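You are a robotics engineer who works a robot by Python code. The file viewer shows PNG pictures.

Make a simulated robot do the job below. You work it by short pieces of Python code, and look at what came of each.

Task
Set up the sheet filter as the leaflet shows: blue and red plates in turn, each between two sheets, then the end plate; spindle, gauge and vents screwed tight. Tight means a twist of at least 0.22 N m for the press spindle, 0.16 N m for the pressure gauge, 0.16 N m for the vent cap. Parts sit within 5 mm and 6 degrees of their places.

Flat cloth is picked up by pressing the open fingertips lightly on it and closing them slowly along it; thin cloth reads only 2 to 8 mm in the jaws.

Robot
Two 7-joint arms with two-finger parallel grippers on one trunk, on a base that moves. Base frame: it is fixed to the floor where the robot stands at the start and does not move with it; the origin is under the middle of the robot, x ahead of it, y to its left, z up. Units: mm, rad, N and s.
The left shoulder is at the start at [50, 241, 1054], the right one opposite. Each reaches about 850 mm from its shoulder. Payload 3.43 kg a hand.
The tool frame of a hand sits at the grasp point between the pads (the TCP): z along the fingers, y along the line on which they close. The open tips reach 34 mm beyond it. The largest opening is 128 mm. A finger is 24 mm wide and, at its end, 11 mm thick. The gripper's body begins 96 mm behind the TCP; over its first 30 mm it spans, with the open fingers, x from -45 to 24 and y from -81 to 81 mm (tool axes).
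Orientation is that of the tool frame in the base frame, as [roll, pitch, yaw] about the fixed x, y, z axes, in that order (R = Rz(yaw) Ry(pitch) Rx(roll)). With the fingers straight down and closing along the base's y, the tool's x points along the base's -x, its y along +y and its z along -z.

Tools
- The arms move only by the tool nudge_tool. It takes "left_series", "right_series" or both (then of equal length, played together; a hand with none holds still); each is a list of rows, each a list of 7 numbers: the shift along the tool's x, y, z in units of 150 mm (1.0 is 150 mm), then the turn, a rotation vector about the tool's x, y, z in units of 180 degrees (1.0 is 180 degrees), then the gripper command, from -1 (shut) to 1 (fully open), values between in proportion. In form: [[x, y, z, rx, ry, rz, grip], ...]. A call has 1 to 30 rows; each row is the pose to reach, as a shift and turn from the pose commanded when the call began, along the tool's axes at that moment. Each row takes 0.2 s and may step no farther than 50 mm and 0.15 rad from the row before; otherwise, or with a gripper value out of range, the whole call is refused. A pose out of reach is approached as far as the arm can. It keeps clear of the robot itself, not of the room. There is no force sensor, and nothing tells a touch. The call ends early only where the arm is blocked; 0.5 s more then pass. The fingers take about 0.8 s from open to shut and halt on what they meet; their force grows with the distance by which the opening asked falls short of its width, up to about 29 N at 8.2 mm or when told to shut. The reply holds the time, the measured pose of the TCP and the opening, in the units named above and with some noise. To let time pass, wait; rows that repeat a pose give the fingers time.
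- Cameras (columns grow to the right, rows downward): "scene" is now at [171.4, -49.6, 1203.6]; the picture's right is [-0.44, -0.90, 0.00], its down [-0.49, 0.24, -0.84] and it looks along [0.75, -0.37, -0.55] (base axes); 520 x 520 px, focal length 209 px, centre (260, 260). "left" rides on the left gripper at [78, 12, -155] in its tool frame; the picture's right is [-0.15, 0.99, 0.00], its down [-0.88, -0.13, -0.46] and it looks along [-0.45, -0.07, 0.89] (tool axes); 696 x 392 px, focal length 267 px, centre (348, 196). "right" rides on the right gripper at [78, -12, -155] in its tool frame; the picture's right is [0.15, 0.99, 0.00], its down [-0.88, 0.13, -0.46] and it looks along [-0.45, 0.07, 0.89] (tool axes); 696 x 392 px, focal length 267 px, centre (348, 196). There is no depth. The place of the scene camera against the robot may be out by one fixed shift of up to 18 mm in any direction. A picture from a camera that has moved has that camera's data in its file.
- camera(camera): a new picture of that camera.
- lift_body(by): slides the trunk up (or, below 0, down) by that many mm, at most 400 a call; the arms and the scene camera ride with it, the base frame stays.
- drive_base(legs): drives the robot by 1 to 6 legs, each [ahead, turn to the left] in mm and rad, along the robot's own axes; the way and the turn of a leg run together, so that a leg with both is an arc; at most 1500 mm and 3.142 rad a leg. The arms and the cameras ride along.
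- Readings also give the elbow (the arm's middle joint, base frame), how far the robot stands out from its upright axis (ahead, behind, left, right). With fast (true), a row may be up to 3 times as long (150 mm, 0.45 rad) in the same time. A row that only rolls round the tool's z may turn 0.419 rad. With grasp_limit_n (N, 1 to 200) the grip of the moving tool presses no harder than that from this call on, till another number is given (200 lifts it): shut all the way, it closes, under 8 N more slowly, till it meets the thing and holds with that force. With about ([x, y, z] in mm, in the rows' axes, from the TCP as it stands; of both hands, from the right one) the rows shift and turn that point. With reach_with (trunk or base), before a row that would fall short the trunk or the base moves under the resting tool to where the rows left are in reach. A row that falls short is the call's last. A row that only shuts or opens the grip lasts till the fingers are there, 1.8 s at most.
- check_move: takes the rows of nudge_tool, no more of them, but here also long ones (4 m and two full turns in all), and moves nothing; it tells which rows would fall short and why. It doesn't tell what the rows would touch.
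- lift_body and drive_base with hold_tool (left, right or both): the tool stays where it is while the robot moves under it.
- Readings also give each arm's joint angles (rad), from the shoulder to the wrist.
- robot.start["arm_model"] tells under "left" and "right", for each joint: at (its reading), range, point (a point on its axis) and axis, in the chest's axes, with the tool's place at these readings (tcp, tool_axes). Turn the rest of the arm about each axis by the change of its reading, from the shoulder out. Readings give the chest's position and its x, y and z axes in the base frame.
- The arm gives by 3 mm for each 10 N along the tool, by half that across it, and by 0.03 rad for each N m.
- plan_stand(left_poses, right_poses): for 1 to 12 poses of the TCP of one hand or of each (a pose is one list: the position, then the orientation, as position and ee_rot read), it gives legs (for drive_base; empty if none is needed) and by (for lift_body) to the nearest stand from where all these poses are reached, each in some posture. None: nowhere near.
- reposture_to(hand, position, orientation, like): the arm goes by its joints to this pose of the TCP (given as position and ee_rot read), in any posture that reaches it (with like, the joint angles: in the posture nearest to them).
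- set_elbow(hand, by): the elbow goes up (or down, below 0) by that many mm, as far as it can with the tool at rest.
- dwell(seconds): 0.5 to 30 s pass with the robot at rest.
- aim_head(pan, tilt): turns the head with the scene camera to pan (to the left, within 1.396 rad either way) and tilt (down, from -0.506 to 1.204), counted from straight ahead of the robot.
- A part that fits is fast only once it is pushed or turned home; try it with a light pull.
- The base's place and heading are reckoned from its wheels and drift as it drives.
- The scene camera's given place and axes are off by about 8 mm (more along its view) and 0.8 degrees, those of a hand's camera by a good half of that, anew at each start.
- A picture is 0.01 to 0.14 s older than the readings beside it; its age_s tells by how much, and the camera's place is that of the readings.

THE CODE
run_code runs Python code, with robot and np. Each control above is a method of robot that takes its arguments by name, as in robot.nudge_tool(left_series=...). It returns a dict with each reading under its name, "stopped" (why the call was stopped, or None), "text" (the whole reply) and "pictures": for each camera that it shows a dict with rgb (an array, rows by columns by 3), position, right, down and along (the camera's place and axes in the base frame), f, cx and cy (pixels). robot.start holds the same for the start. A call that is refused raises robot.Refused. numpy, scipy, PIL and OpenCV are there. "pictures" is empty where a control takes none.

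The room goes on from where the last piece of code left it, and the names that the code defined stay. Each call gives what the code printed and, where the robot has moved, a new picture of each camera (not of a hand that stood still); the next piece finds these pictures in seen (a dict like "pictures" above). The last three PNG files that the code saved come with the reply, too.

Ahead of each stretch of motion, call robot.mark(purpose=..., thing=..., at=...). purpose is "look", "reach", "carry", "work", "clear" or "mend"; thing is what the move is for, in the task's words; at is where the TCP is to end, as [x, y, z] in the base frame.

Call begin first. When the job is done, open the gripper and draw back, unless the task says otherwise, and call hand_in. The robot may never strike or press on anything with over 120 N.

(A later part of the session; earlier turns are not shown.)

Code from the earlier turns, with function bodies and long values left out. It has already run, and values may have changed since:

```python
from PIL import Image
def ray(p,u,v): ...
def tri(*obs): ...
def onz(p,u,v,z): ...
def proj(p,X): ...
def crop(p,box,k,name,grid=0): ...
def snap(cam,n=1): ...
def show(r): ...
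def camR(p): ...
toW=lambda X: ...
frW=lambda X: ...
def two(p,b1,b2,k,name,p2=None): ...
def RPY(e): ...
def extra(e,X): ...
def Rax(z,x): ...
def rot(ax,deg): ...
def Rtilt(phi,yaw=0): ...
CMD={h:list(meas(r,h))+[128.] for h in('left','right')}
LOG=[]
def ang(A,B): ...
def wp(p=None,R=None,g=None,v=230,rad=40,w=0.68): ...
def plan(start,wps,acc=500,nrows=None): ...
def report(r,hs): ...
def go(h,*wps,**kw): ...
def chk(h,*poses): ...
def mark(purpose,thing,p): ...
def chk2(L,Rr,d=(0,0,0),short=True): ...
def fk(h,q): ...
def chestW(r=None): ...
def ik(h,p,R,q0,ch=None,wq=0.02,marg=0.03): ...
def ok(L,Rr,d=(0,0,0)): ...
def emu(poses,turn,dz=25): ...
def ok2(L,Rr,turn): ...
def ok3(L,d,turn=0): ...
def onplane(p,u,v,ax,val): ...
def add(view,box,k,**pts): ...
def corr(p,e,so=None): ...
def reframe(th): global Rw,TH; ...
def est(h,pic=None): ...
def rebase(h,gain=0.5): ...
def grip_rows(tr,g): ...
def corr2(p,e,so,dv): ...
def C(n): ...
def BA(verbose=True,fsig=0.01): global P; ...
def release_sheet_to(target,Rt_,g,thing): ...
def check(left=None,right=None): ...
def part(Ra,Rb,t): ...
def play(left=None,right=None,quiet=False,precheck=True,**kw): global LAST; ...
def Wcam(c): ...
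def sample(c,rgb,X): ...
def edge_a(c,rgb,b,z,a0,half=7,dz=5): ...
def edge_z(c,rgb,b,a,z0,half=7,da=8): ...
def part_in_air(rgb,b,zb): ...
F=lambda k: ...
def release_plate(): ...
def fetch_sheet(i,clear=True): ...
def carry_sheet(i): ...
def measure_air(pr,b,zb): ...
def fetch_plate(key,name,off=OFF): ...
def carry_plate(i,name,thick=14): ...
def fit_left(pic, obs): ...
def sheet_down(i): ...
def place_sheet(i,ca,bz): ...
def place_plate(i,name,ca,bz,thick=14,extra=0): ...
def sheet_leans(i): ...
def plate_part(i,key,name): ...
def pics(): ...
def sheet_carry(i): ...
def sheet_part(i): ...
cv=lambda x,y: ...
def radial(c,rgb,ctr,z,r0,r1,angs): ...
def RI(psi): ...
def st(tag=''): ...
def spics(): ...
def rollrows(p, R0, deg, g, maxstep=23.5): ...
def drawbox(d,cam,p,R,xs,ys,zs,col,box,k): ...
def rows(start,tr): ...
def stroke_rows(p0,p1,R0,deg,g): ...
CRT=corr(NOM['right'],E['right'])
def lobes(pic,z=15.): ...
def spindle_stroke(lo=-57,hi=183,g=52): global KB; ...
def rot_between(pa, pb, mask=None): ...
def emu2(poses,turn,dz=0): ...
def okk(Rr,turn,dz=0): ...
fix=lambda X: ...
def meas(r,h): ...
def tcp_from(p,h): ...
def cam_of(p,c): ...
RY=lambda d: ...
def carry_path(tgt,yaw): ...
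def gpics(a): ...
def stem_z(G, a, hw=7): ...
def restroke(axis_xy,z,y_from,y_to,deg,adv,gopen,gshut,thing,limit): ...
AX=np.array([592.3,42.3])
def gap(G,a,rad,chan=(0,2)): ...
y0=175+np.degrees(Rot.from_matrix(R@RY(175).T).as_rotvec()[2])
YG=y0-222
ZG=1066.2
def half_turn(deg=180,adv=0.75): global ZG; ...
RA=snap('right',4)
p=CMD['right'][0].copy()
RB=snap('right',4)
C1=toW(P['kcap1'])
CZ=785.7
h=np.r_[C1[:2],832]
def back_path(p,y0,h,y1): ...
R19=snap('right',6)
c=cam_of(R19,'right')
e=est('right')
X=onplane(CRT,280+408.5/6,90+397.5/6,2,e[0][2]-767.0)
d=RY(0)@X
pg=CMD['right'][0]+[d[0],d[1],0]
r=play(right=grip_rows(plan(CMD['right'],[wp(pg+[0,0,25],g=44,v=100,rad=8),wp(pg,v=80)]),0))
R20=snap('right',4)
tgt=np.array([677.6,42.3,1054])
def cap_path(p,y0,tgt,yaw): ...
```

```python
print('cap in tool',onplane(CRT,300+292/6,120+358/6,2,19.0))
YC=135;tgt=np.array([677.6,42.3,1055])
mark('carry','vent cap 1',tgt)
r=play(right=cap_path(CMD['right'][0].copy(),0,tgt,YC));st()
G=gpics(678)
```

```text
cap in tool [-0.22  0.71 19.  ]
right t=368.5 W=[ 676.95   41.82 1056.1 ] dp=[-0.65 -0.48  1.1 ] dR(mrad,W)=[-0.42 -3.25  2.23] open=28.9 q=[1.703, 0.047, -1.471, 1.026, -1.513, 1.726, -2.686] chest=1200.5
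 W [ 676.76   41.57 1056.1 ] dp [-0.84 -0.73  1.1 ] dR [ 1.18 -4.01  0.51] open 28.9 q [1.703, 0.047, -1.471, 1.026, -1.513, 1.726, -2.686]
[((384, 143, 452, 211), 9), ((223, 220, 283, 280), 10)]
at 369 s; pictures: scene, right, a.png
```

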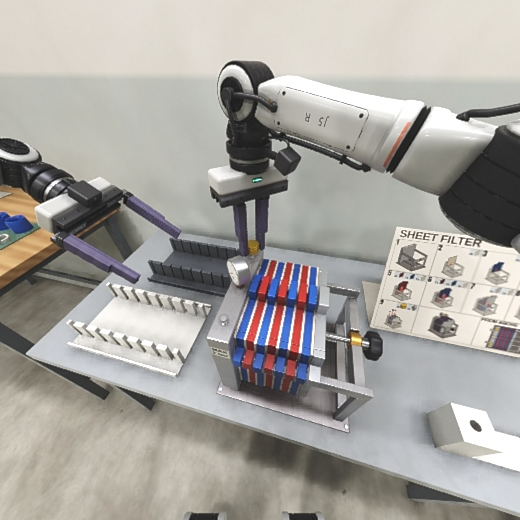

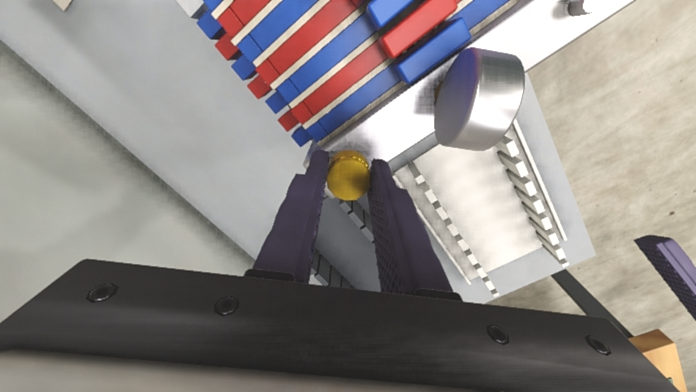

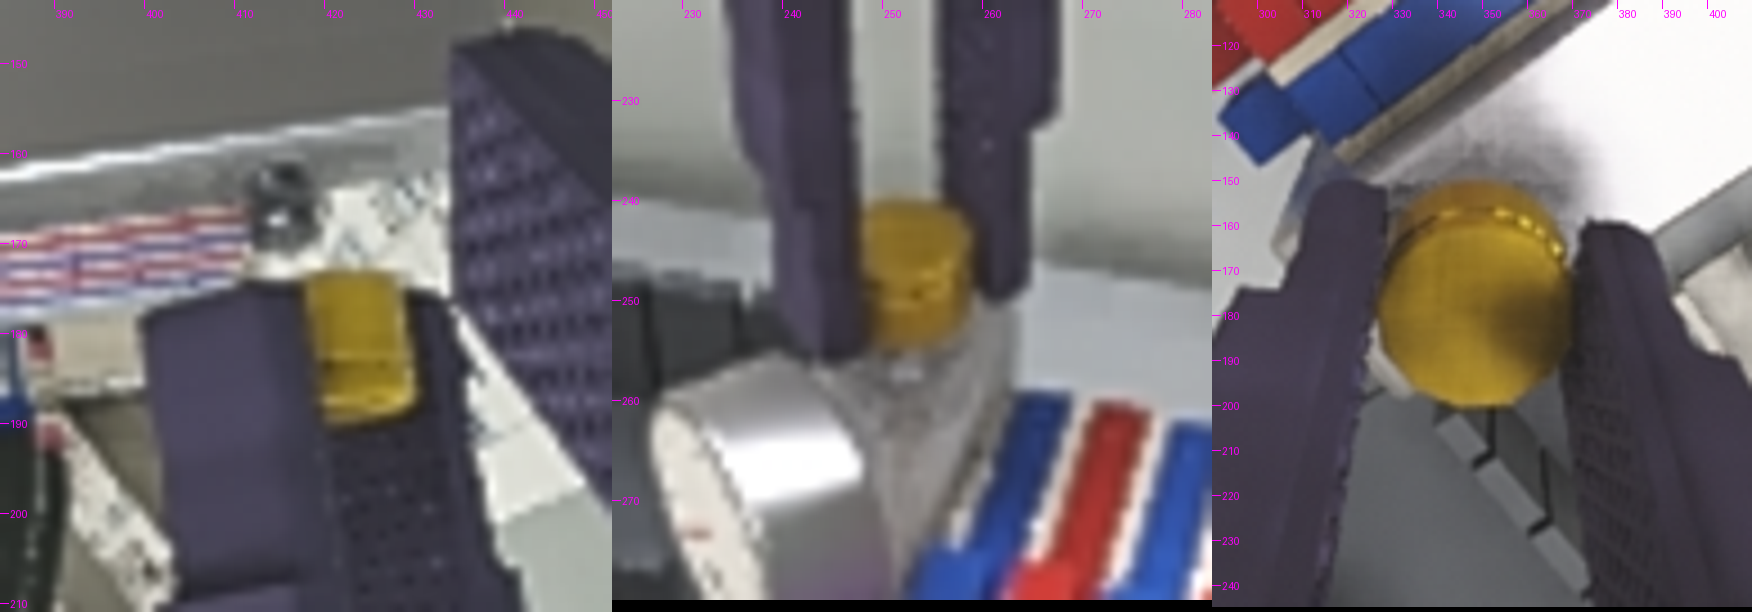

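```python
def seat_cap(xy,z1=1046.5,z2=1040.0):
    mark('carry','vent cap',np.r_[xy,z2])
    go('right',wp(np.r_[xy,z1],v=25),quiet=True);p,_=st('entered')
    assert p[2]-z1<2.0,'cap rests on the stud top'
    go('right',wp(np.r_[xy,z2],v=20),quiet=True);return st('pressed')
XY=np.array([677.7,42.6]);seat_cap(XY)
G=gpics(678)
```

```text
entered W [ 677.53   41.76 1047.34] dp [-0.17 -0.84  0.84] dR [ 2.42 -2.45 -1.73] open 28.9 q [1.688, 0.051, -1.478, 1.035, -1.52, 1.714, -2.681]
pressed W [ 676.84   42.59 1043.37] dp [-0.86 -0.01  3.37] dR [ 0.82 -3.87 -1.87] open 28.9 q [1.681, 0.051, -1.482, 1.038, -1.525, 1.707, -2.677]
[((384, 143, 452, 211), 9), ((223, 220, 283, 280), 10)]
at 370 s; pictures: scene, right, a.png
```

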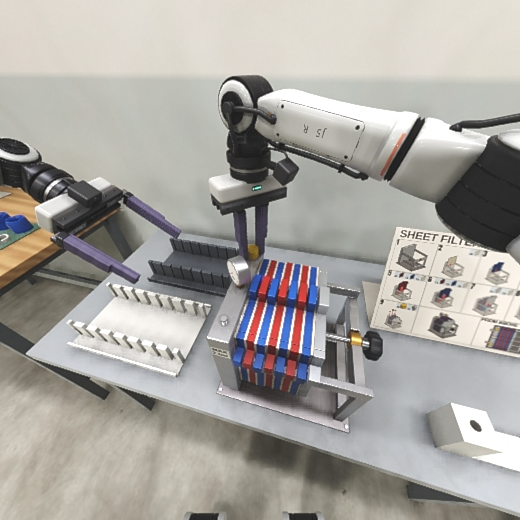

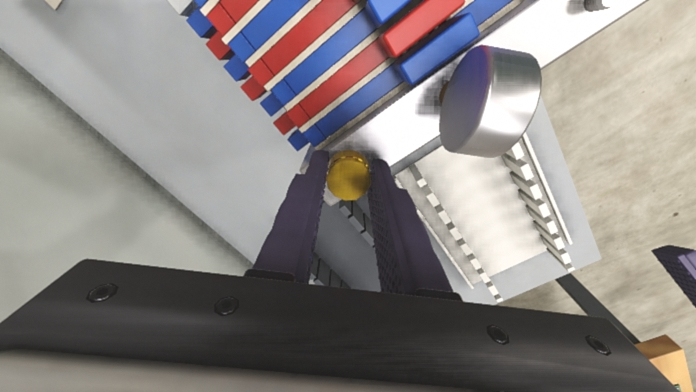

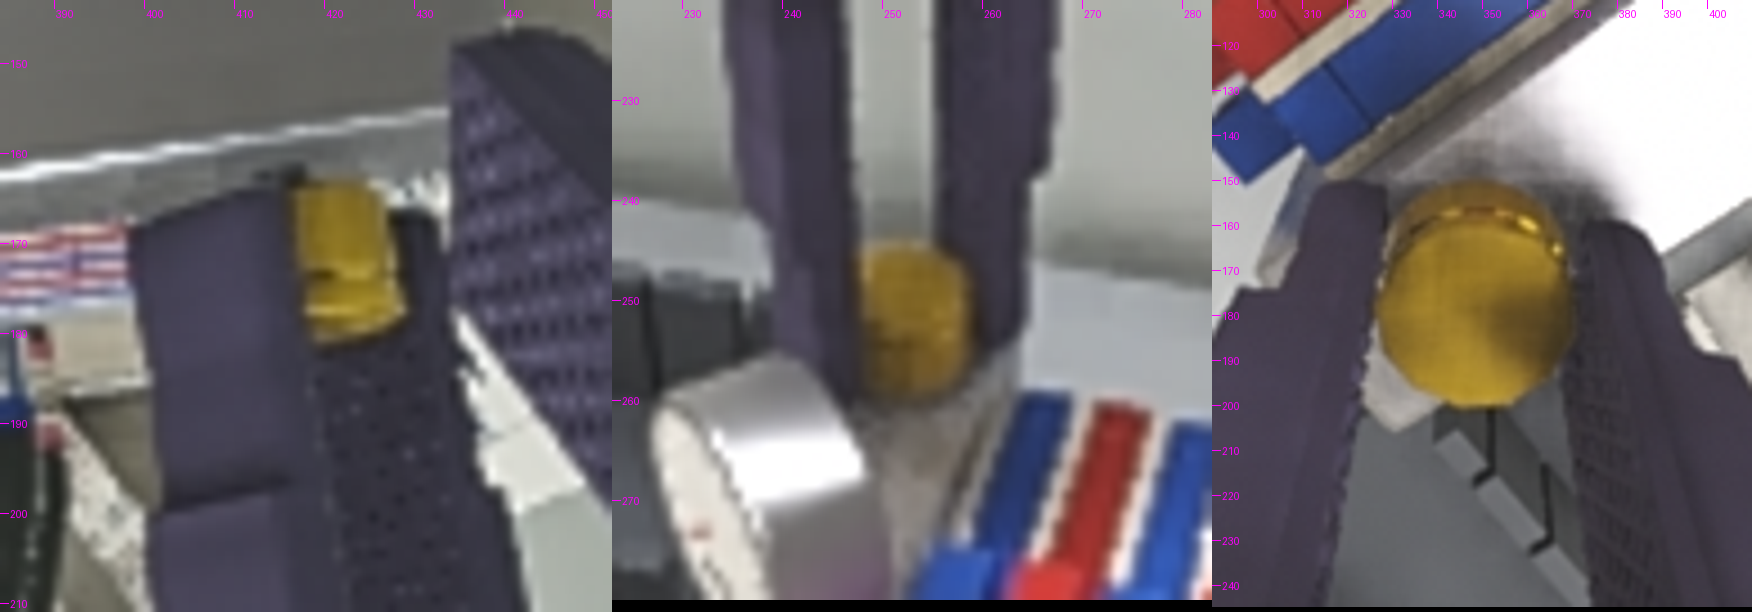

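```python
def cap_first(XY,name,y0=135,deg=280):
    p0=CMD['right'][0].copy();p1=np.r_[XY,p0[2]-0.3]
    mark('work',name,p1)
    r=play(right=stroke_rows(p0,p1,RY(y0),deg,0),quiet=True);pa,rv=st('turned t=%s'%r['time'])
    p2=np.r_[XY,pa[2]+2.2]
    r=play(right=[(p2,RY(y0-deg),0)],quiet=True);pb,_=st('pulled');return pa,pb
XY=np.array([677.4,42.6])
pa,pb=cap_first(XY,'vent cap 1');G=gpics(678)
```

```text
turned t=373.1 W [ 677.24   42.26 1041.56] dp [-0.16 -0.34  1.86] dR [ 4.07 -0.47 -3.76] open 28.9 q [1.721, 0.056, -1.574, 1.044, -1.443, 1.646, 2.206]
pulled W [ 677.29   42.26 1041.56] dp [-0.11 -0.34 -2.2 ] dR [ 3.28  0.49 -3.51] open 28.9 q [1.721, 0.058, -1.574, 1.047, -1.443, 1.646, 2.208]
[((384, 145, 452, 213), 9), ((223, 221, 283, 281), 10)]
at 373 s; pictures: scene, right, a.png
```

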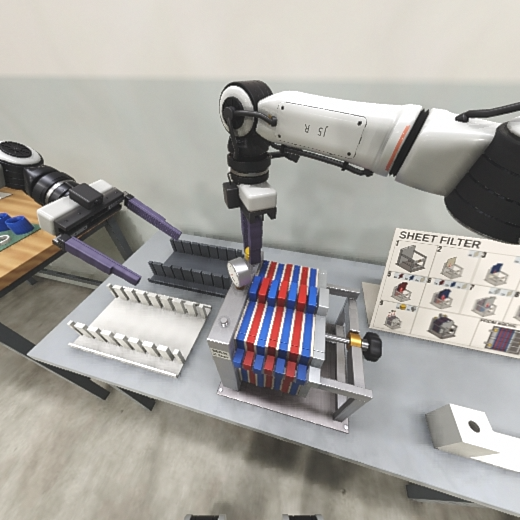

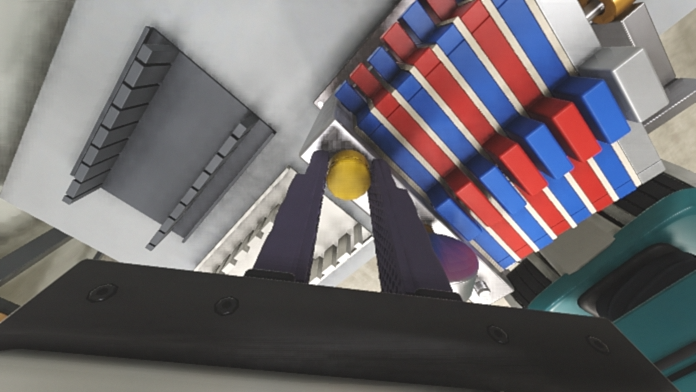

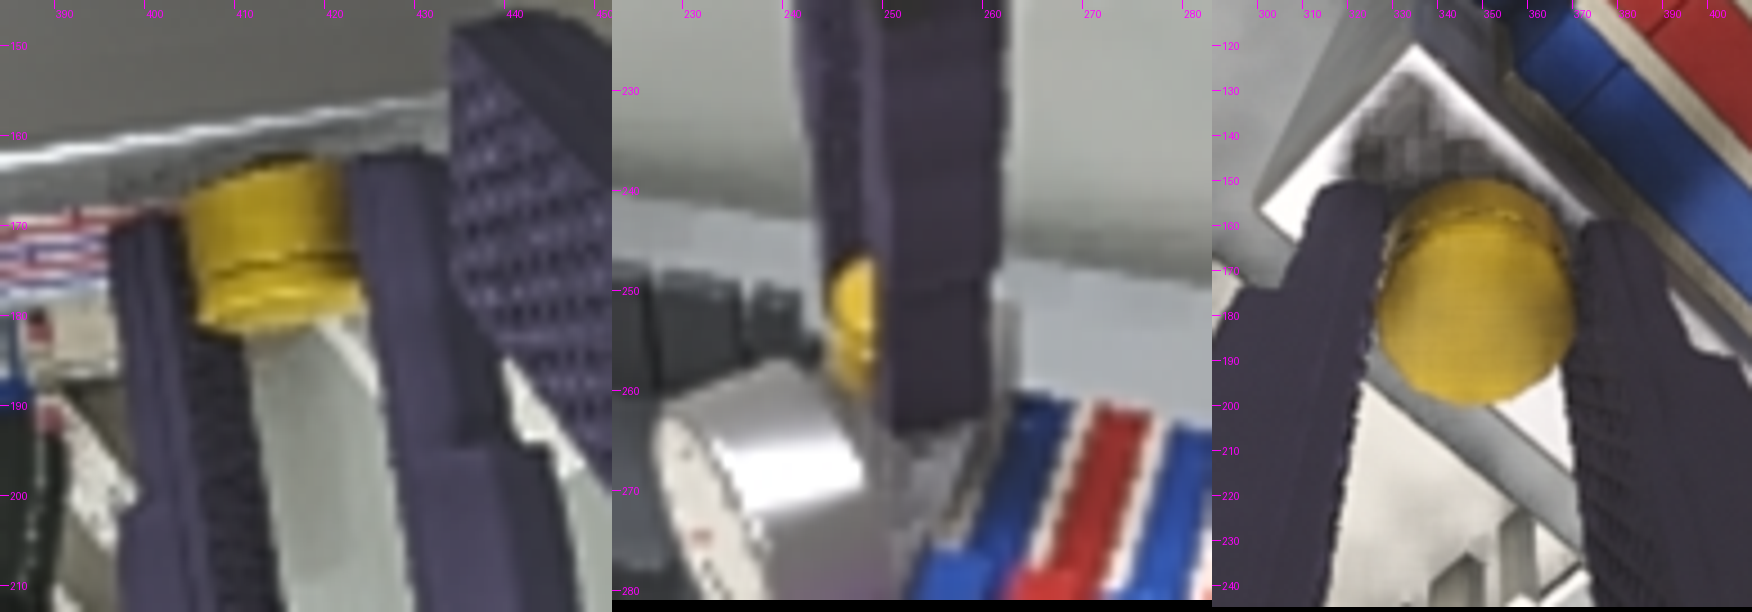

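```python
def cap_stroke(XY,z,name,adv=1.55,y0=135,deg=280):
    p0=CMD['right'][0].copy();pk=np.r_[XY,z];p1=pk-[0,0,adv]
    mark('work',name,p1)
    tr=[(p0,RY(y0-280),42)]+stroke_rows(p0,pk,RY(y0-280),-280,42)+[(pk,RY(y0),0)]+stroke_rows(pk,p1,RY(y0),deg,0)
    r=play(right=tr,quiet=True);p,rv=st('t=%s'%r['time']);return p,rv
z=1041.4;XY=np.array([677.5,42.6])
for k in range(3):
    p,rv=cap_stroke(XY,z,'vent cap 1',adv=1.55 if k<2 else 1.3);z-=1.55
    if rv[2]>1.5: break
G=gpics(678)
```

```text
t=381.2 W [ 677.77   41.86 1039.28] dp [ 0.27 -0.74 -0.57] dR [-0.88  5.26 -3.73] open 28.7 q [1.726, 0.051, -1.592, 1.031, -1.428, 1.642, 2.197]
t=388.6 W [ 675.96   42.42 1038.79] dp [-1.54 -0.18  0.49] dR [-0.45 -1.3  -3.72] open 28.5 q [1.716, 0.052, -1.578, 1.042, -1.449, 1.644, 2.208]
t=396.0 W [ 677.72   41.42 1037.33] dp [ 0.22 -1.18  0.33] dR [ 4.51 -0.42 10.38] open 28.9 q [1.707, 0.059, -1.569, 1.047, -1.457, 1.644, 2.192]
[((383, 144, 451, 212), 9), ((223, 221, 283, 281), 10)]
at 396 s; pictures: scene, right, a.png
```

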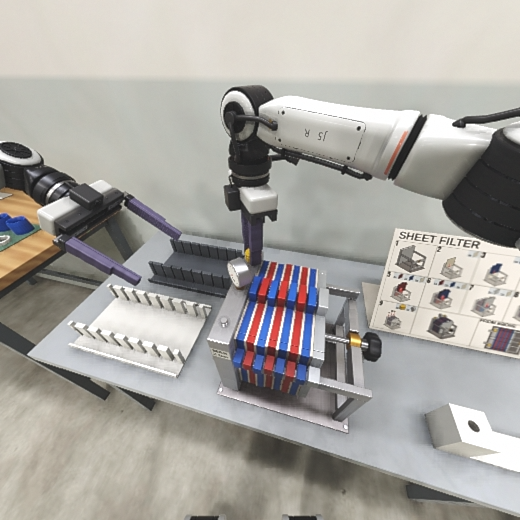

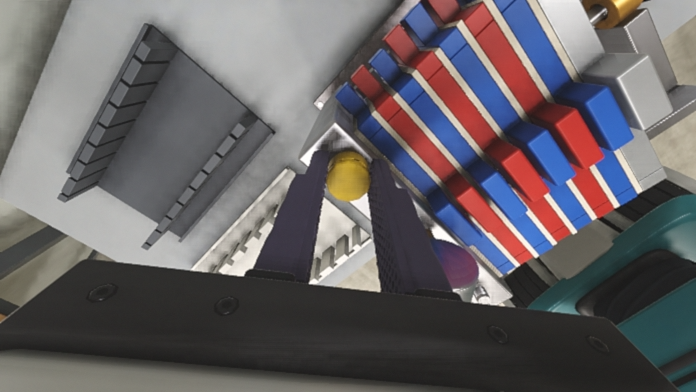

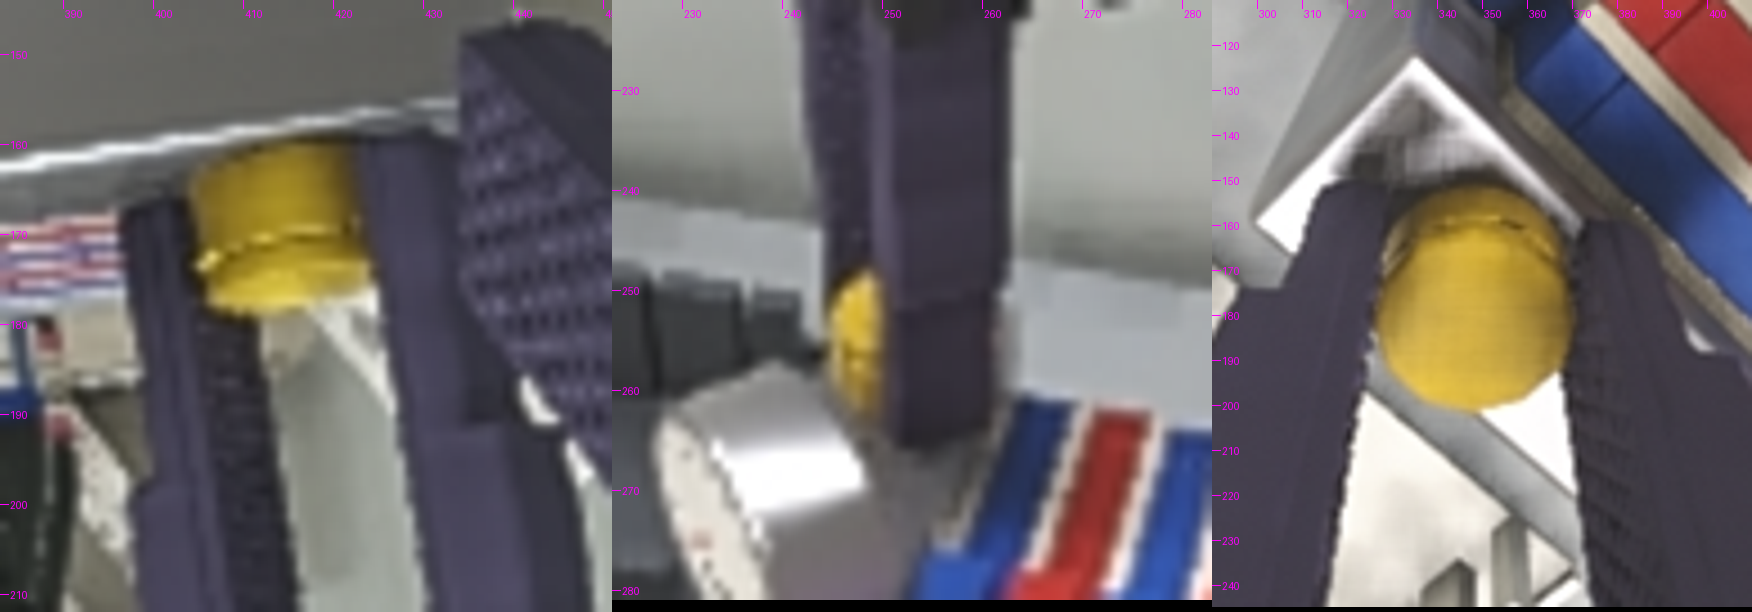

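```python
RA=snap('right',4)
p=CMD['right'][0].copy()
mark('clear','vent cap 1',p+[0,0,55])
r=play(right=[(p,RY(-145),44)],quiet=True);st('open')
RB=snap('right',4);print(rot_between(RA,RB))
h=np.array([522.2,-618.2,832]);Y2=-30
mark('reach','vent cap 2',np.r_[h[:2],CZ])
tr=plan(CMD['right'],[wp(np.r_[p[:2],1095],v=150,rad=22),wp((650,-170,1085),RY(-105),rad=60),wp((600,-420,960),RY(-65),rad=60),wp(np.r_[h[:2],880],RY(Y2),46,rad=30),wp(h,v=120)])
r=play(right=tr)
R21=snap('right',6);crop(R21,(290,100,410,220),6,'a.png',10);st()
```

```text
open W [ 676.31   41.57 1037.  ] dp [-1.19 -1.03 -0.  ] dR [ 3.87 -1.02  2.2 ] open 43.8 q [1.707, 0.058, -1.569, 1.047, -1.457, 1.644, 2.201]
(array([-1.17, -1.75,  8.82]), 165, np.float64(0.39))
right t=401.7 W=[ 522.04 -617.87  832.  ] dp=[-0.16  0.33 -0.  ] dR(mrad,W)=[ 0.3   0.51 -0.16] open=46.1 q=[1.403, 1.913, -1.892, 1.759, -1.604, 1.093, -0.951] chest=1199.5
 W [ 521.53 -617.79  832.11] dp [-0.67  0.41  0.11] dR [ 0.72  2.   -2.19] open 46.1 q [1.403, 1.913, -1.892, 1.759, -1.604, 1.093, -0.951]
at 402 s; pictures: scene, right, a.png
```

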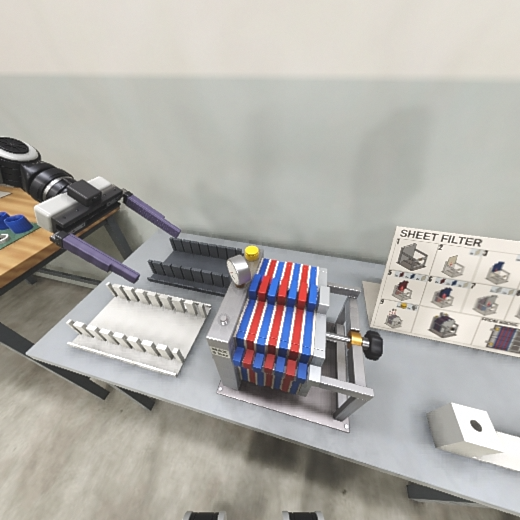

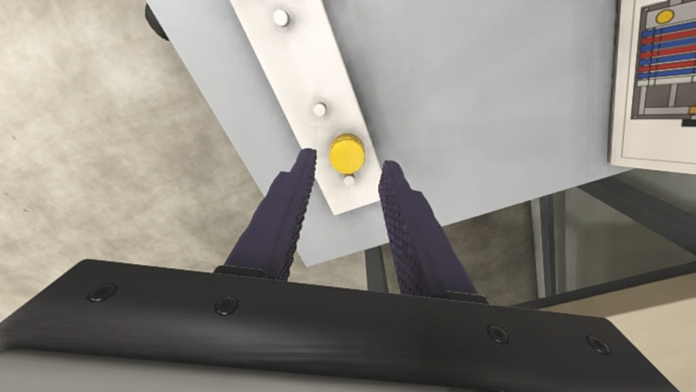

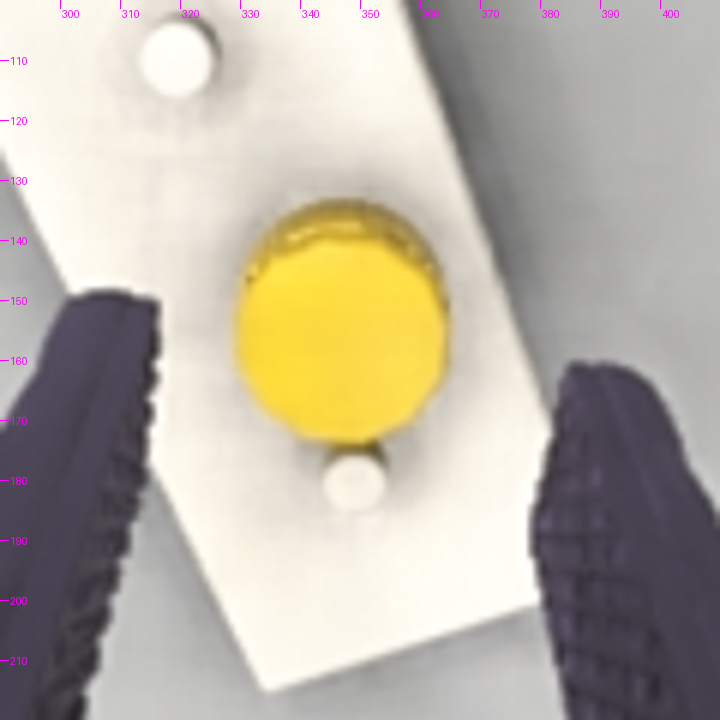

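```python
e=est('right');X=onplane(CRT,290+343/6,100+341/6,2,e[0][2]-767.0);print('tool',X)
d=RY(Y2)@X;pg=CMD['right'][0]+[d[0],d[1],0];pg[2]=CZ;print(pg)
r=play(right=grip_rows(plan(CMD['right'],[wp(pg+[0,0,25],g=42,v=100,rad=8),wp(pg,v=80)]),0));CE=st('grip')[0]
assert 27<r['right_opening']<32
R22=snap('right',4);crop(R22,(300,120,400,220),5,'b.png',10)
tgt=np.array([508.1,42.4,1055])
def cap_path2(p,y0,tgt,yaw):
    return plan(CMD['right'],[wp(p+[0,0,25],v=80,rad=0),wp(p+[0,0,100],v=200,rad=35),wp((600,-400,990),RY(y0+(yaw-y0)*0.35),rad=60),wp((560,-170,1085),RY(y0+(yaw-y0)*0.7),rad=60),wp(np.array([tgt[0],tgt[1]-5,1085]),RY(yaw),rad=20),wp(tgt,v=100)])
for yaw in(135,120,105):
    tr=cap_path2(pg,Y2,tgt,yaw);print(yaw,len(tr),check(right=tr[::2]+[tr[-1]]+rollrows(tgt,RY(yaw),280,0)))
```

```text
tool [-0.7  -0.27 65.11]
[ 521.62 -618.68  785.7 ]
right t=403.8 W=[ 521.73 -617.92  785.6 ] dp=[ 0.11  0.75 -0.1 ] dR(mrad,W)=[ 1.16  0.01 -2.16] open=28.7 q=[1.356, 1.82, -2.012, 1.682, -1.588, 0.92, -0.939] chest=1199.5
grip W [ 521.88 -618.46  785.5 ] dp [ 0.26  0.21 -0.2 ] dR [ 0.54  1.65 -2.81] open 28.7 q [1.356, 1.82, -2.012, 1.682, -1.588, 0.92, -0.939]
135 28 every row is in reach
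120 26 every row is in reach
105 24 every row is in reach
at 404 s; pictures: scene, right, b.png
```

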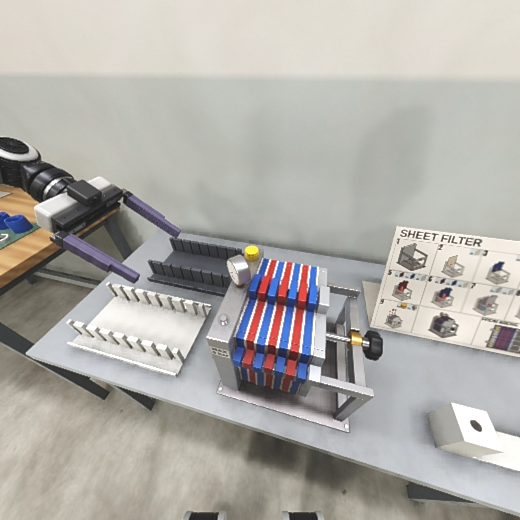

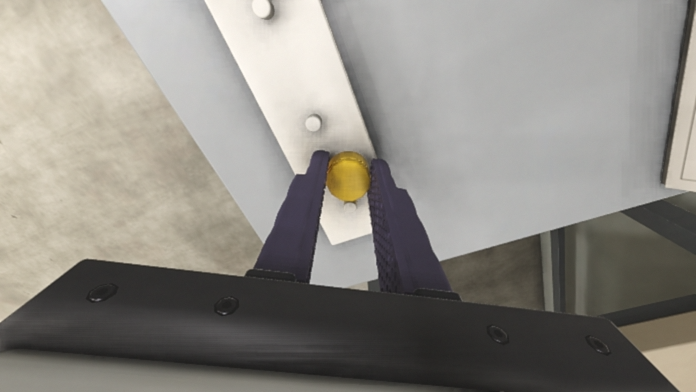

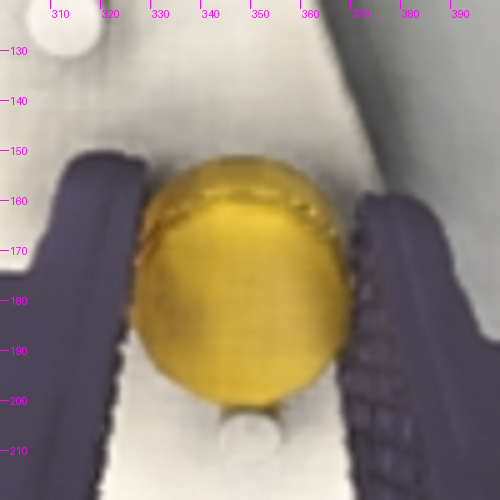

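```python
print(CMD['right'][0],CMD['right'][2],tgt,Y2)
st()
```

```text
[ 521.62 -618.68  785.7 ] 0 [ 508.1   42.4 1055. ] -30
 W [ 521.88 -618.46  785.5 ] dp [ 0.26  0.21 -0.2 ] dR [ 0.54  1.65 -2.81] open 28.7 q [1.356, 1.82, -2.012, 1.682, -1.588, 0.92, -0.939]
at 404 s; pictures: none, as the robot has not moved
```

```python
tgt=np.array([508.1,42.4,1055.])
mark('carry','vent cap 2',tgt)
play(right=cap_path2(CMD['right'][0].copy(),Y2,tgt,135))
st()
G=gpics(508)
```

```text
right t=409.9 W=[ 505.99   40.56 1054.8 ] dp=[-2.11 -1.84 -0.2 ] dR(mrad,W)=[-1.11 -5.37  7.23] open=28.7 q=[1.691, 0.105, -1.421, 1.679, -1.436, 1.719, -2.089] chest=1203.8
 W [ 506.19   40.6  1055.04] dp [-1.91 -1.8   0.04] dR [ 0.18 -5.64  5.92] open 28.7 q [1.691, 0.105, -1.421, 1.679, -1.436, 1.719, -2.089]
[((263, 161, 331, 229), 9), ((194, 287, 254, 347), 10)]
at 410 s; pictures: scene, right, a.png
```

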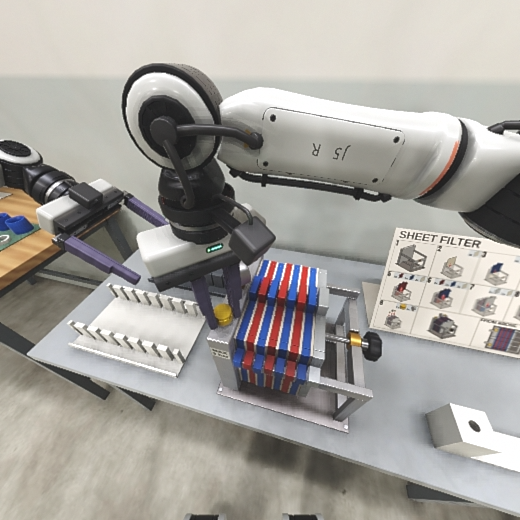

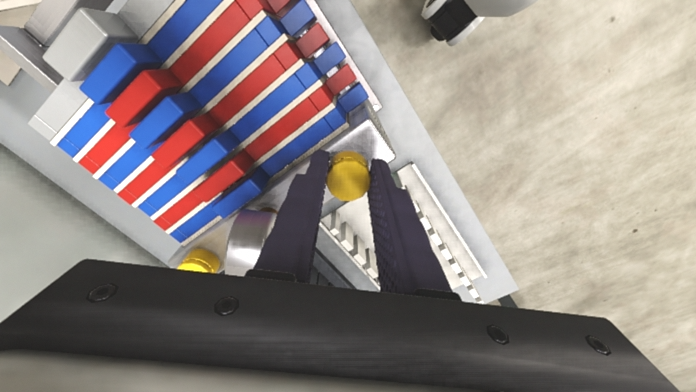

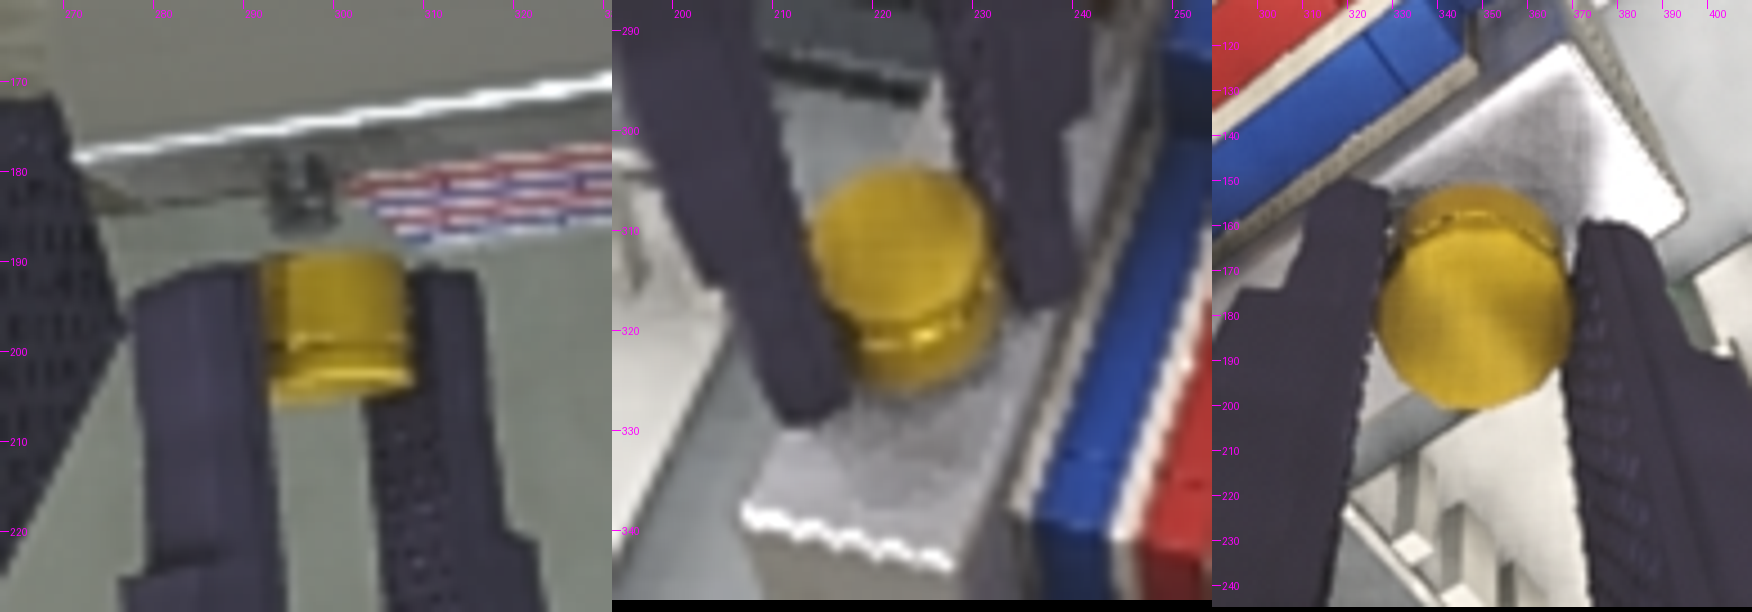

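```python
L_,S_,R_,cl,cs,bx=G
p,R,_,_=est('right')
print('left cam',cl['position'] if isinstance(cl,dict) else cl)
for nm,X in [('stud base',(508.3,42.3,1000.6)),('stud top',(508.3,42.3,1013.2)),('axis 1021',(508.3,42.3,1021)),('axis 1045',(508.3,42.3,1045)),('cap bot',p+R[:,2]*35),('cap top',p+R[:,2]*10),('s3 top',(678,42,1013.2))]:
    print(nm,proj(cl,np.array(X,float)),proj(cs,np.array(X,float)))
L2=snap('left',10)
crop(L2,(280,170,320,210),22,'b.png',5)
Image.fromarray(L2['rgb']).resize((1392,784),Image.LANCZOS).save('c.png')
```

```text
left cam [ 604.05  411.75 1088.67]
stud base [295.48 177.8 ] [225.38 324.96]
stud top [296.34 186.4 ] [224.53 320.92]
axis 1021 [296.87 191.76] [223.99 318.31]
axis 1045 [298.53 208.46] [222.2  309.76]
cap bot [295.82 191.45] [224.6  319.88]
cap top [297.43 208.77] [222.74 311.09]
s3 top [415.94 169.76] [252.75 254.85]
at 410 s; pictures: b.png, c.png
```

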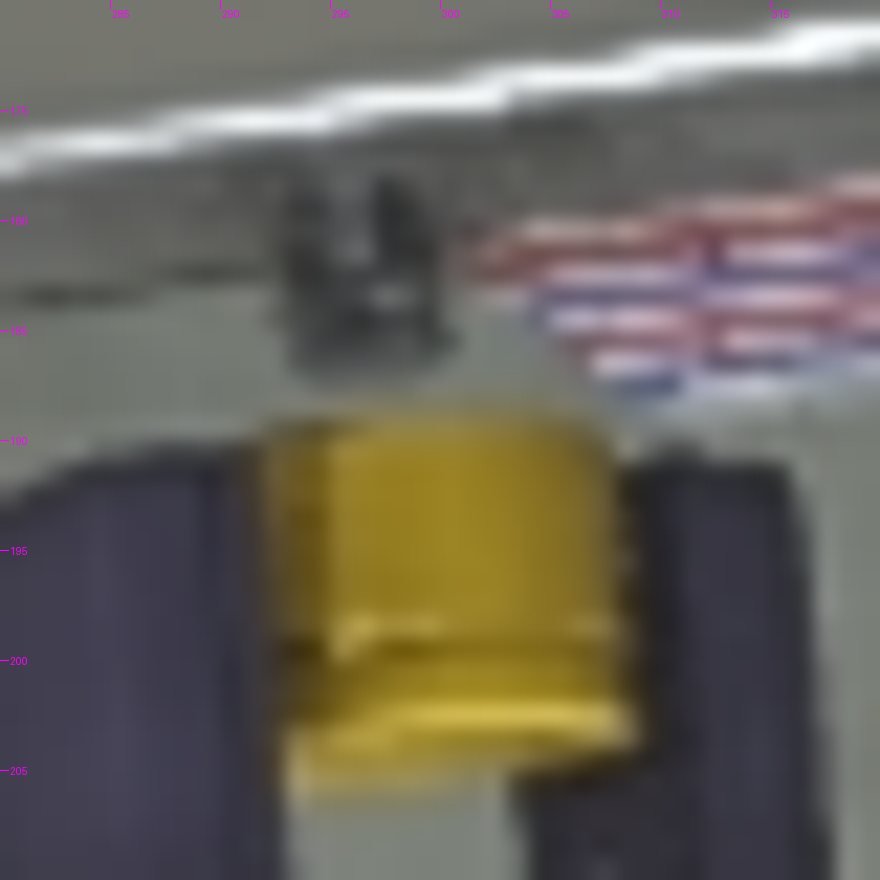

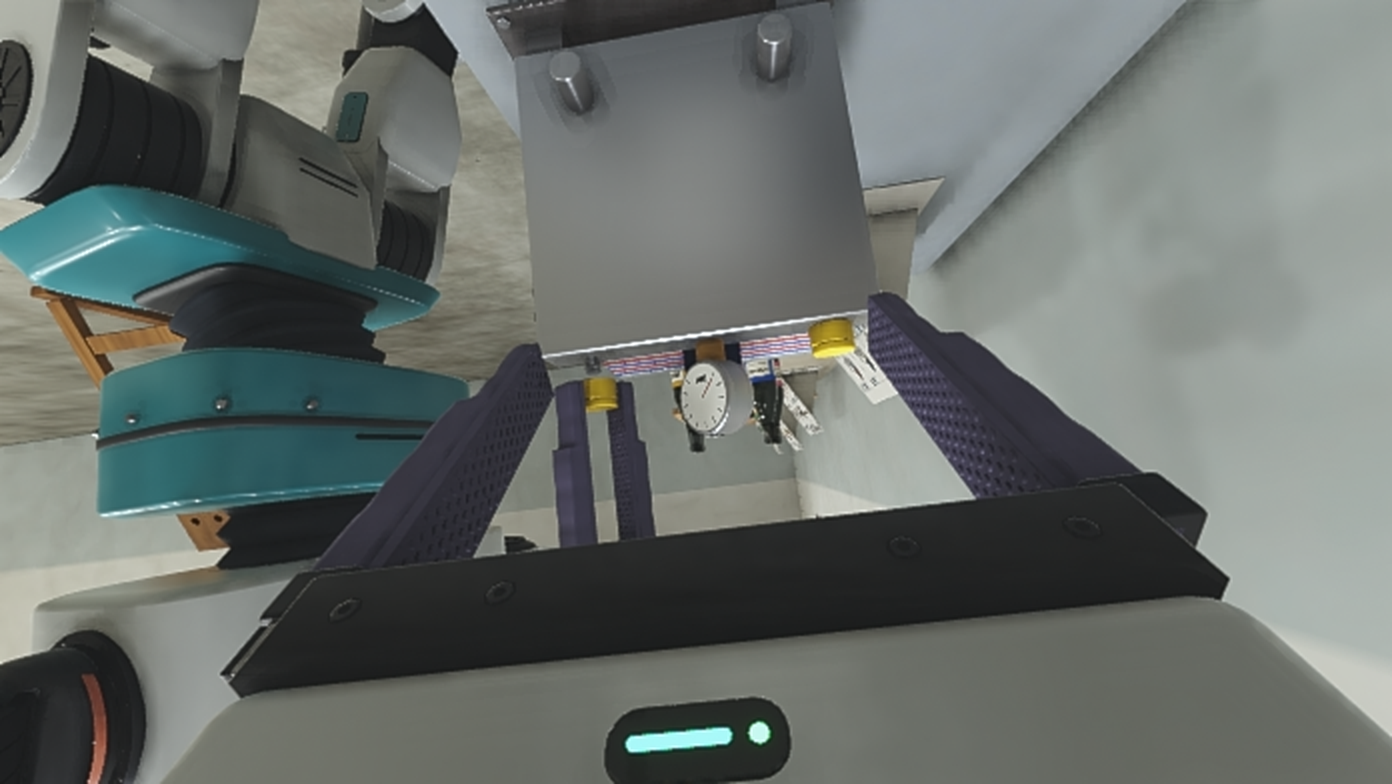

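```python
from PIL import ImageDraw
def ovl(pic,cam,box,k,circles,name):
    im=Image.fromarray(pic['rgb']).crop(box).resize(((box[2]-box[0])*k,(box[3]-box[1])*k),Image.BICUBIC);d=ImageDraw.Draw(im)
    for c,r_,col in circles:
        pts=[(proj(cam,np.array(c,float)+[r_*np.cos(t),r_*np.sin(t),0])-box[:2])*k for t in np.linspace(0,2*np.pi,60)]
        d.line([tuple(q) for q in pts],fill=col,width=1)
    im.save(name)
S2=snap('scene',10);cs=cam_of(S2,'scene');cl=cam_of(L2,'left')
pc=p+R[:,2]*25
circ=[((508.3,42.3,1018.5),15,'red'),((508.3,42.3,1041),15,'red'),((508.3,42.3,1013.2),5.5,'lime'),((508.3,42.3,1000.6),5.5,'lime')]
ovl(L2,cl,(280,170,320,210),20,circ,'b.png')
ovl(S2,cs,(204,295,244,345),18,circ+[((pc[0],pc[1],1041),15,'cyan')],'c.png')
ovl(L2,cl,(396,150,436,190),20,[((678,42,1001),15,'red'),((678,42,1023.5),15,'red')],'a.png')
print([ (l[1][0].round(1),l[2][0].round(1)) for l in LOG[-14:] if l[0]=='right'])
```

```text
[(array([ 514.2, -577.2,  832. ]), array([ 512.8, -577.1,  832.1])), (array([ 514.6, -577.2,  785.7]), array([ 513.1, -578. ,  786.6])), (array([ 677.6,   42.3, 1055. ]), array([ 677. ,   41.8, 1056.1])), (array([ 677.7,   42.6, 1046.5]), array([ 677.5,   41.9, 1047.7])), (array([ 677.7,   42.6, 1040. ]), array([ 677.1,   42.1, 1043.6])), (array([ 677.4,   42.6, 1039.7]), array([ 676.6,   42.3, 1041.6])), (array([ 677.4,   42.6, 1043.8]), array([ 676.7,   42.4, 1041.6])), (array([ 677.5,   42.6, 1039.9]), array([ 678.5,   42.1, 1039.8])), (array([ 677.5,   42.6, 1038.3]), array([ 676. ,   42. , 1038.7])), (array([ 677.5,   42.6, 1037. ]), array([ 677.5,   41.2, 1037.3])), (array([ 677.5,   42.6, 1037. ]), array([ 676. ,   40.7, 1037.5])), (array([ 522.2, -618.2,  832. ]), array([ 522. , -617.9,  832. ])), (array([ 521.6, -618.7,  785.7]), array([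 521.7, -617.9,  785.6])), (array([ 508.1,   42.4, 1055. ]), array([ 506. ,   40.6, 1054.8]))]
at 410 s; pictures: b.png, c.png, a.png
```

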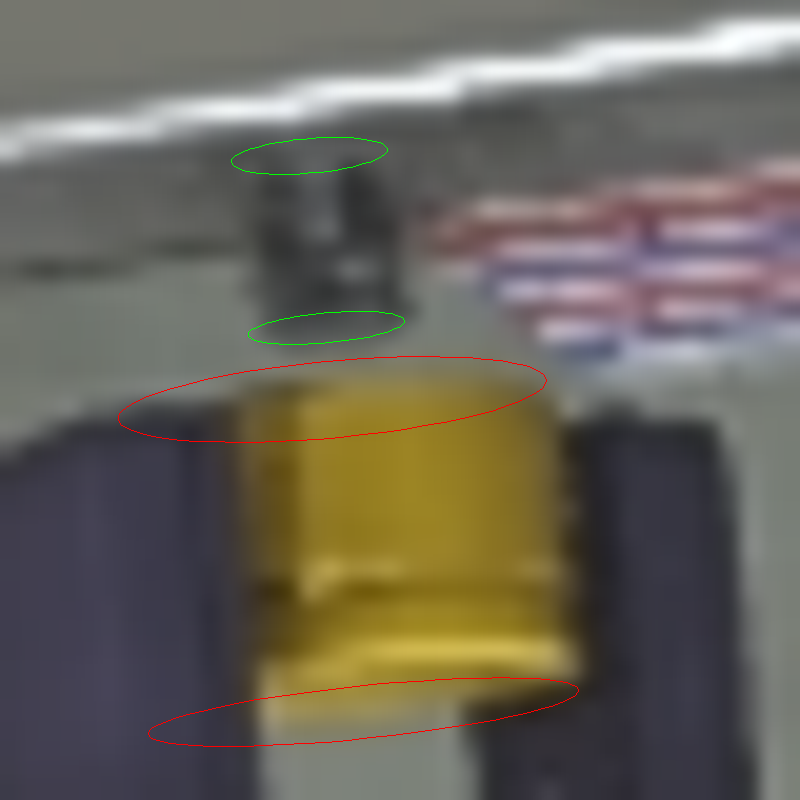

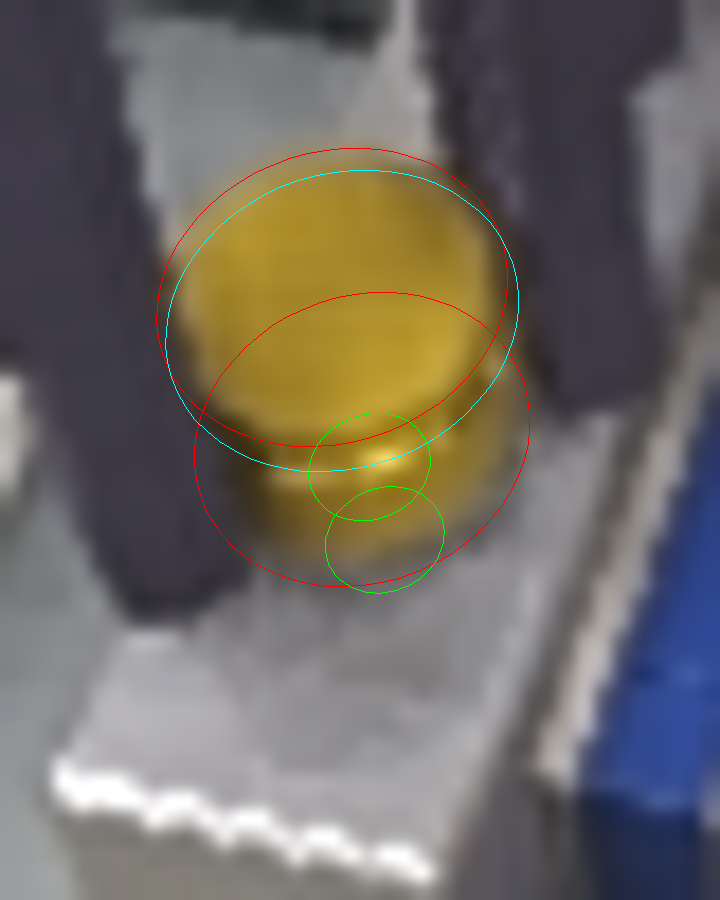

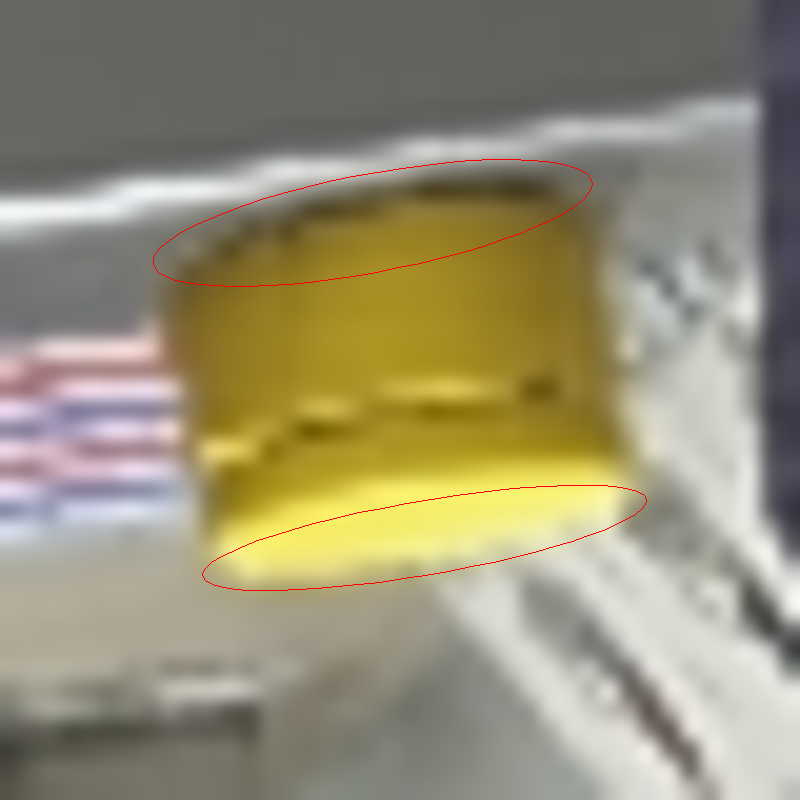

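```python
XY=np.array([508.2,42.8])
seat_cap(XY)
G=gpics(508)
```

```text
entered W [ 505.81   42.65 1047.59] dp [-2.39 -0.15  1.09] dR [ 0.72 -2.35  0.22] open 28.7 q [1.679, 0.103, -1.433, 1.679, -1.447, 1.709, -2.087]
pressed W [ 506.39   42.05 1042.71] dp [-1.81 -0.75  2.71] dR [-1.09 -1.98 -0.13] open 28.7 q [1.67, 0.103, -1.44, 1.681, -1.456, 1.702, -2.089]
[((263, 160, 331, 228), 9), ((194, 287, 254, 347), 10)]
at 411 s; pictures: scene, right, a.png
```

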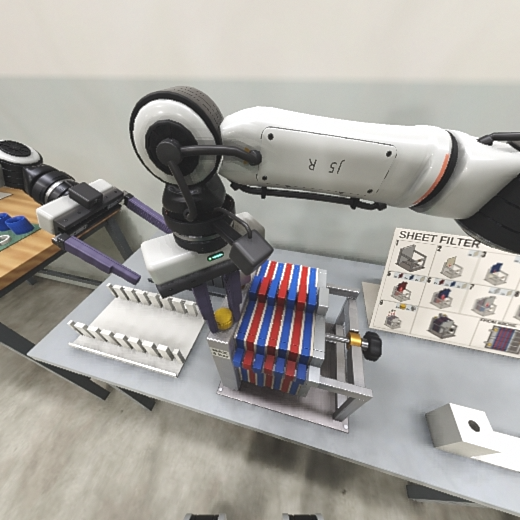

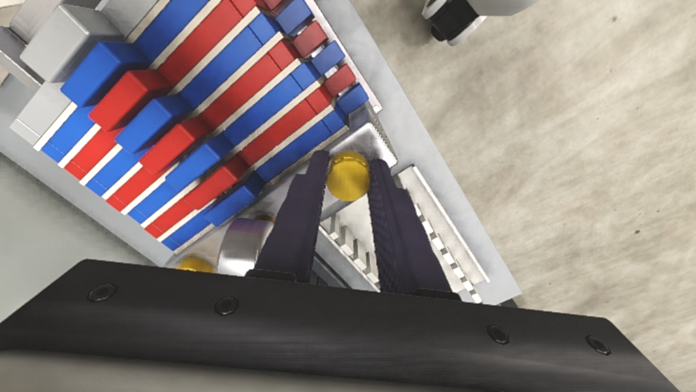

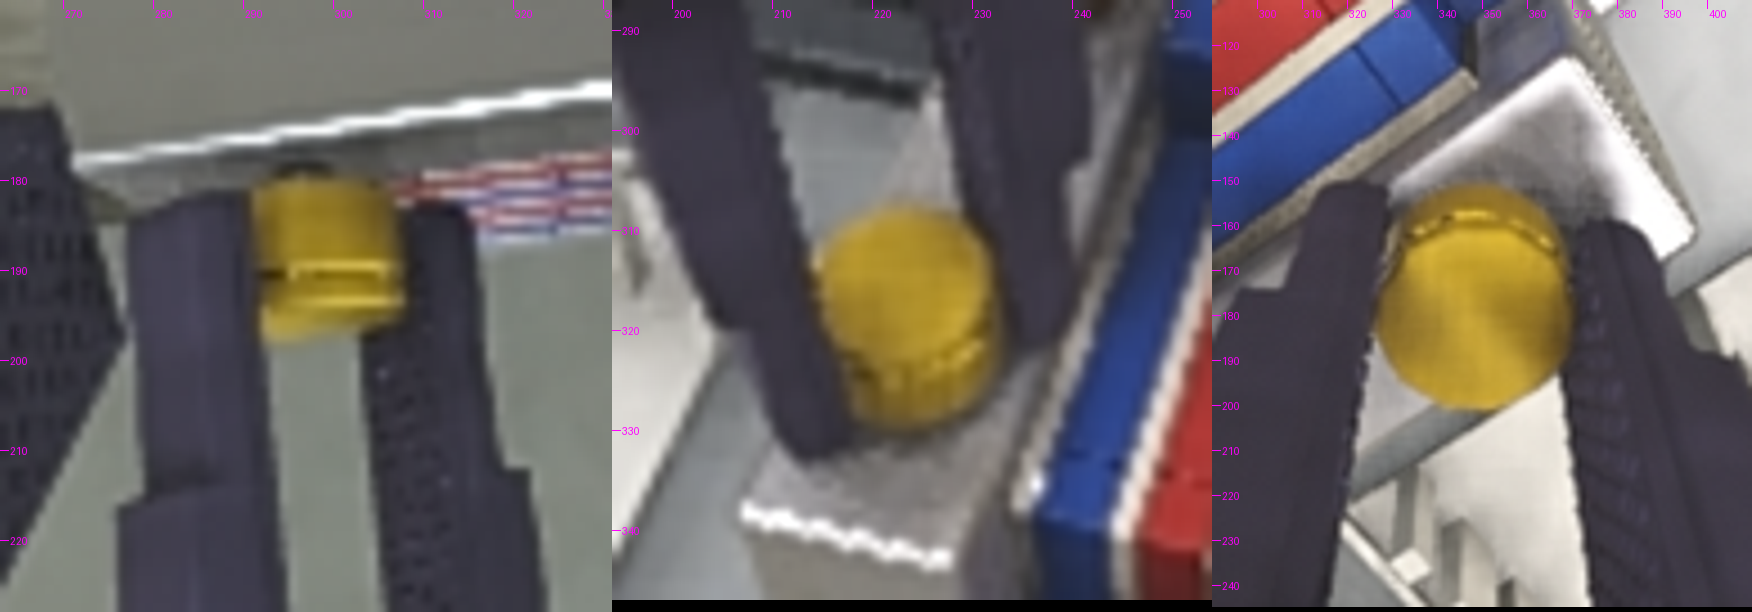

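```python
XY=np.array([508.0,42.7])
pa,pb=cap_first(XY,'vent cap 2')
G=gpics(508)
```

```text
turned t=414.5 W [ 507.27   40.81 1040.57] dp [-0.73 -1.89  0.87] dR [-2.71 -2.45 -5.09] open 28.7 q [1.963, 0.098, -1.737, 1.679, -1.194, 1.417, 2.731]
pulled W [ 507.33   40.87 1040.59] dp [-0.67 -1.83 -2.18] dR [-3.51 -1.04 -5.28] open 28.7 q [1.963, 0.098, -1.737, 1.677, -1.192, 1.417, 2.731]
[((263, 161, 331, 229), 9), ((193, 286, 253, 346), 10)]
at 415 s; pictures: scene, right, a.png
```

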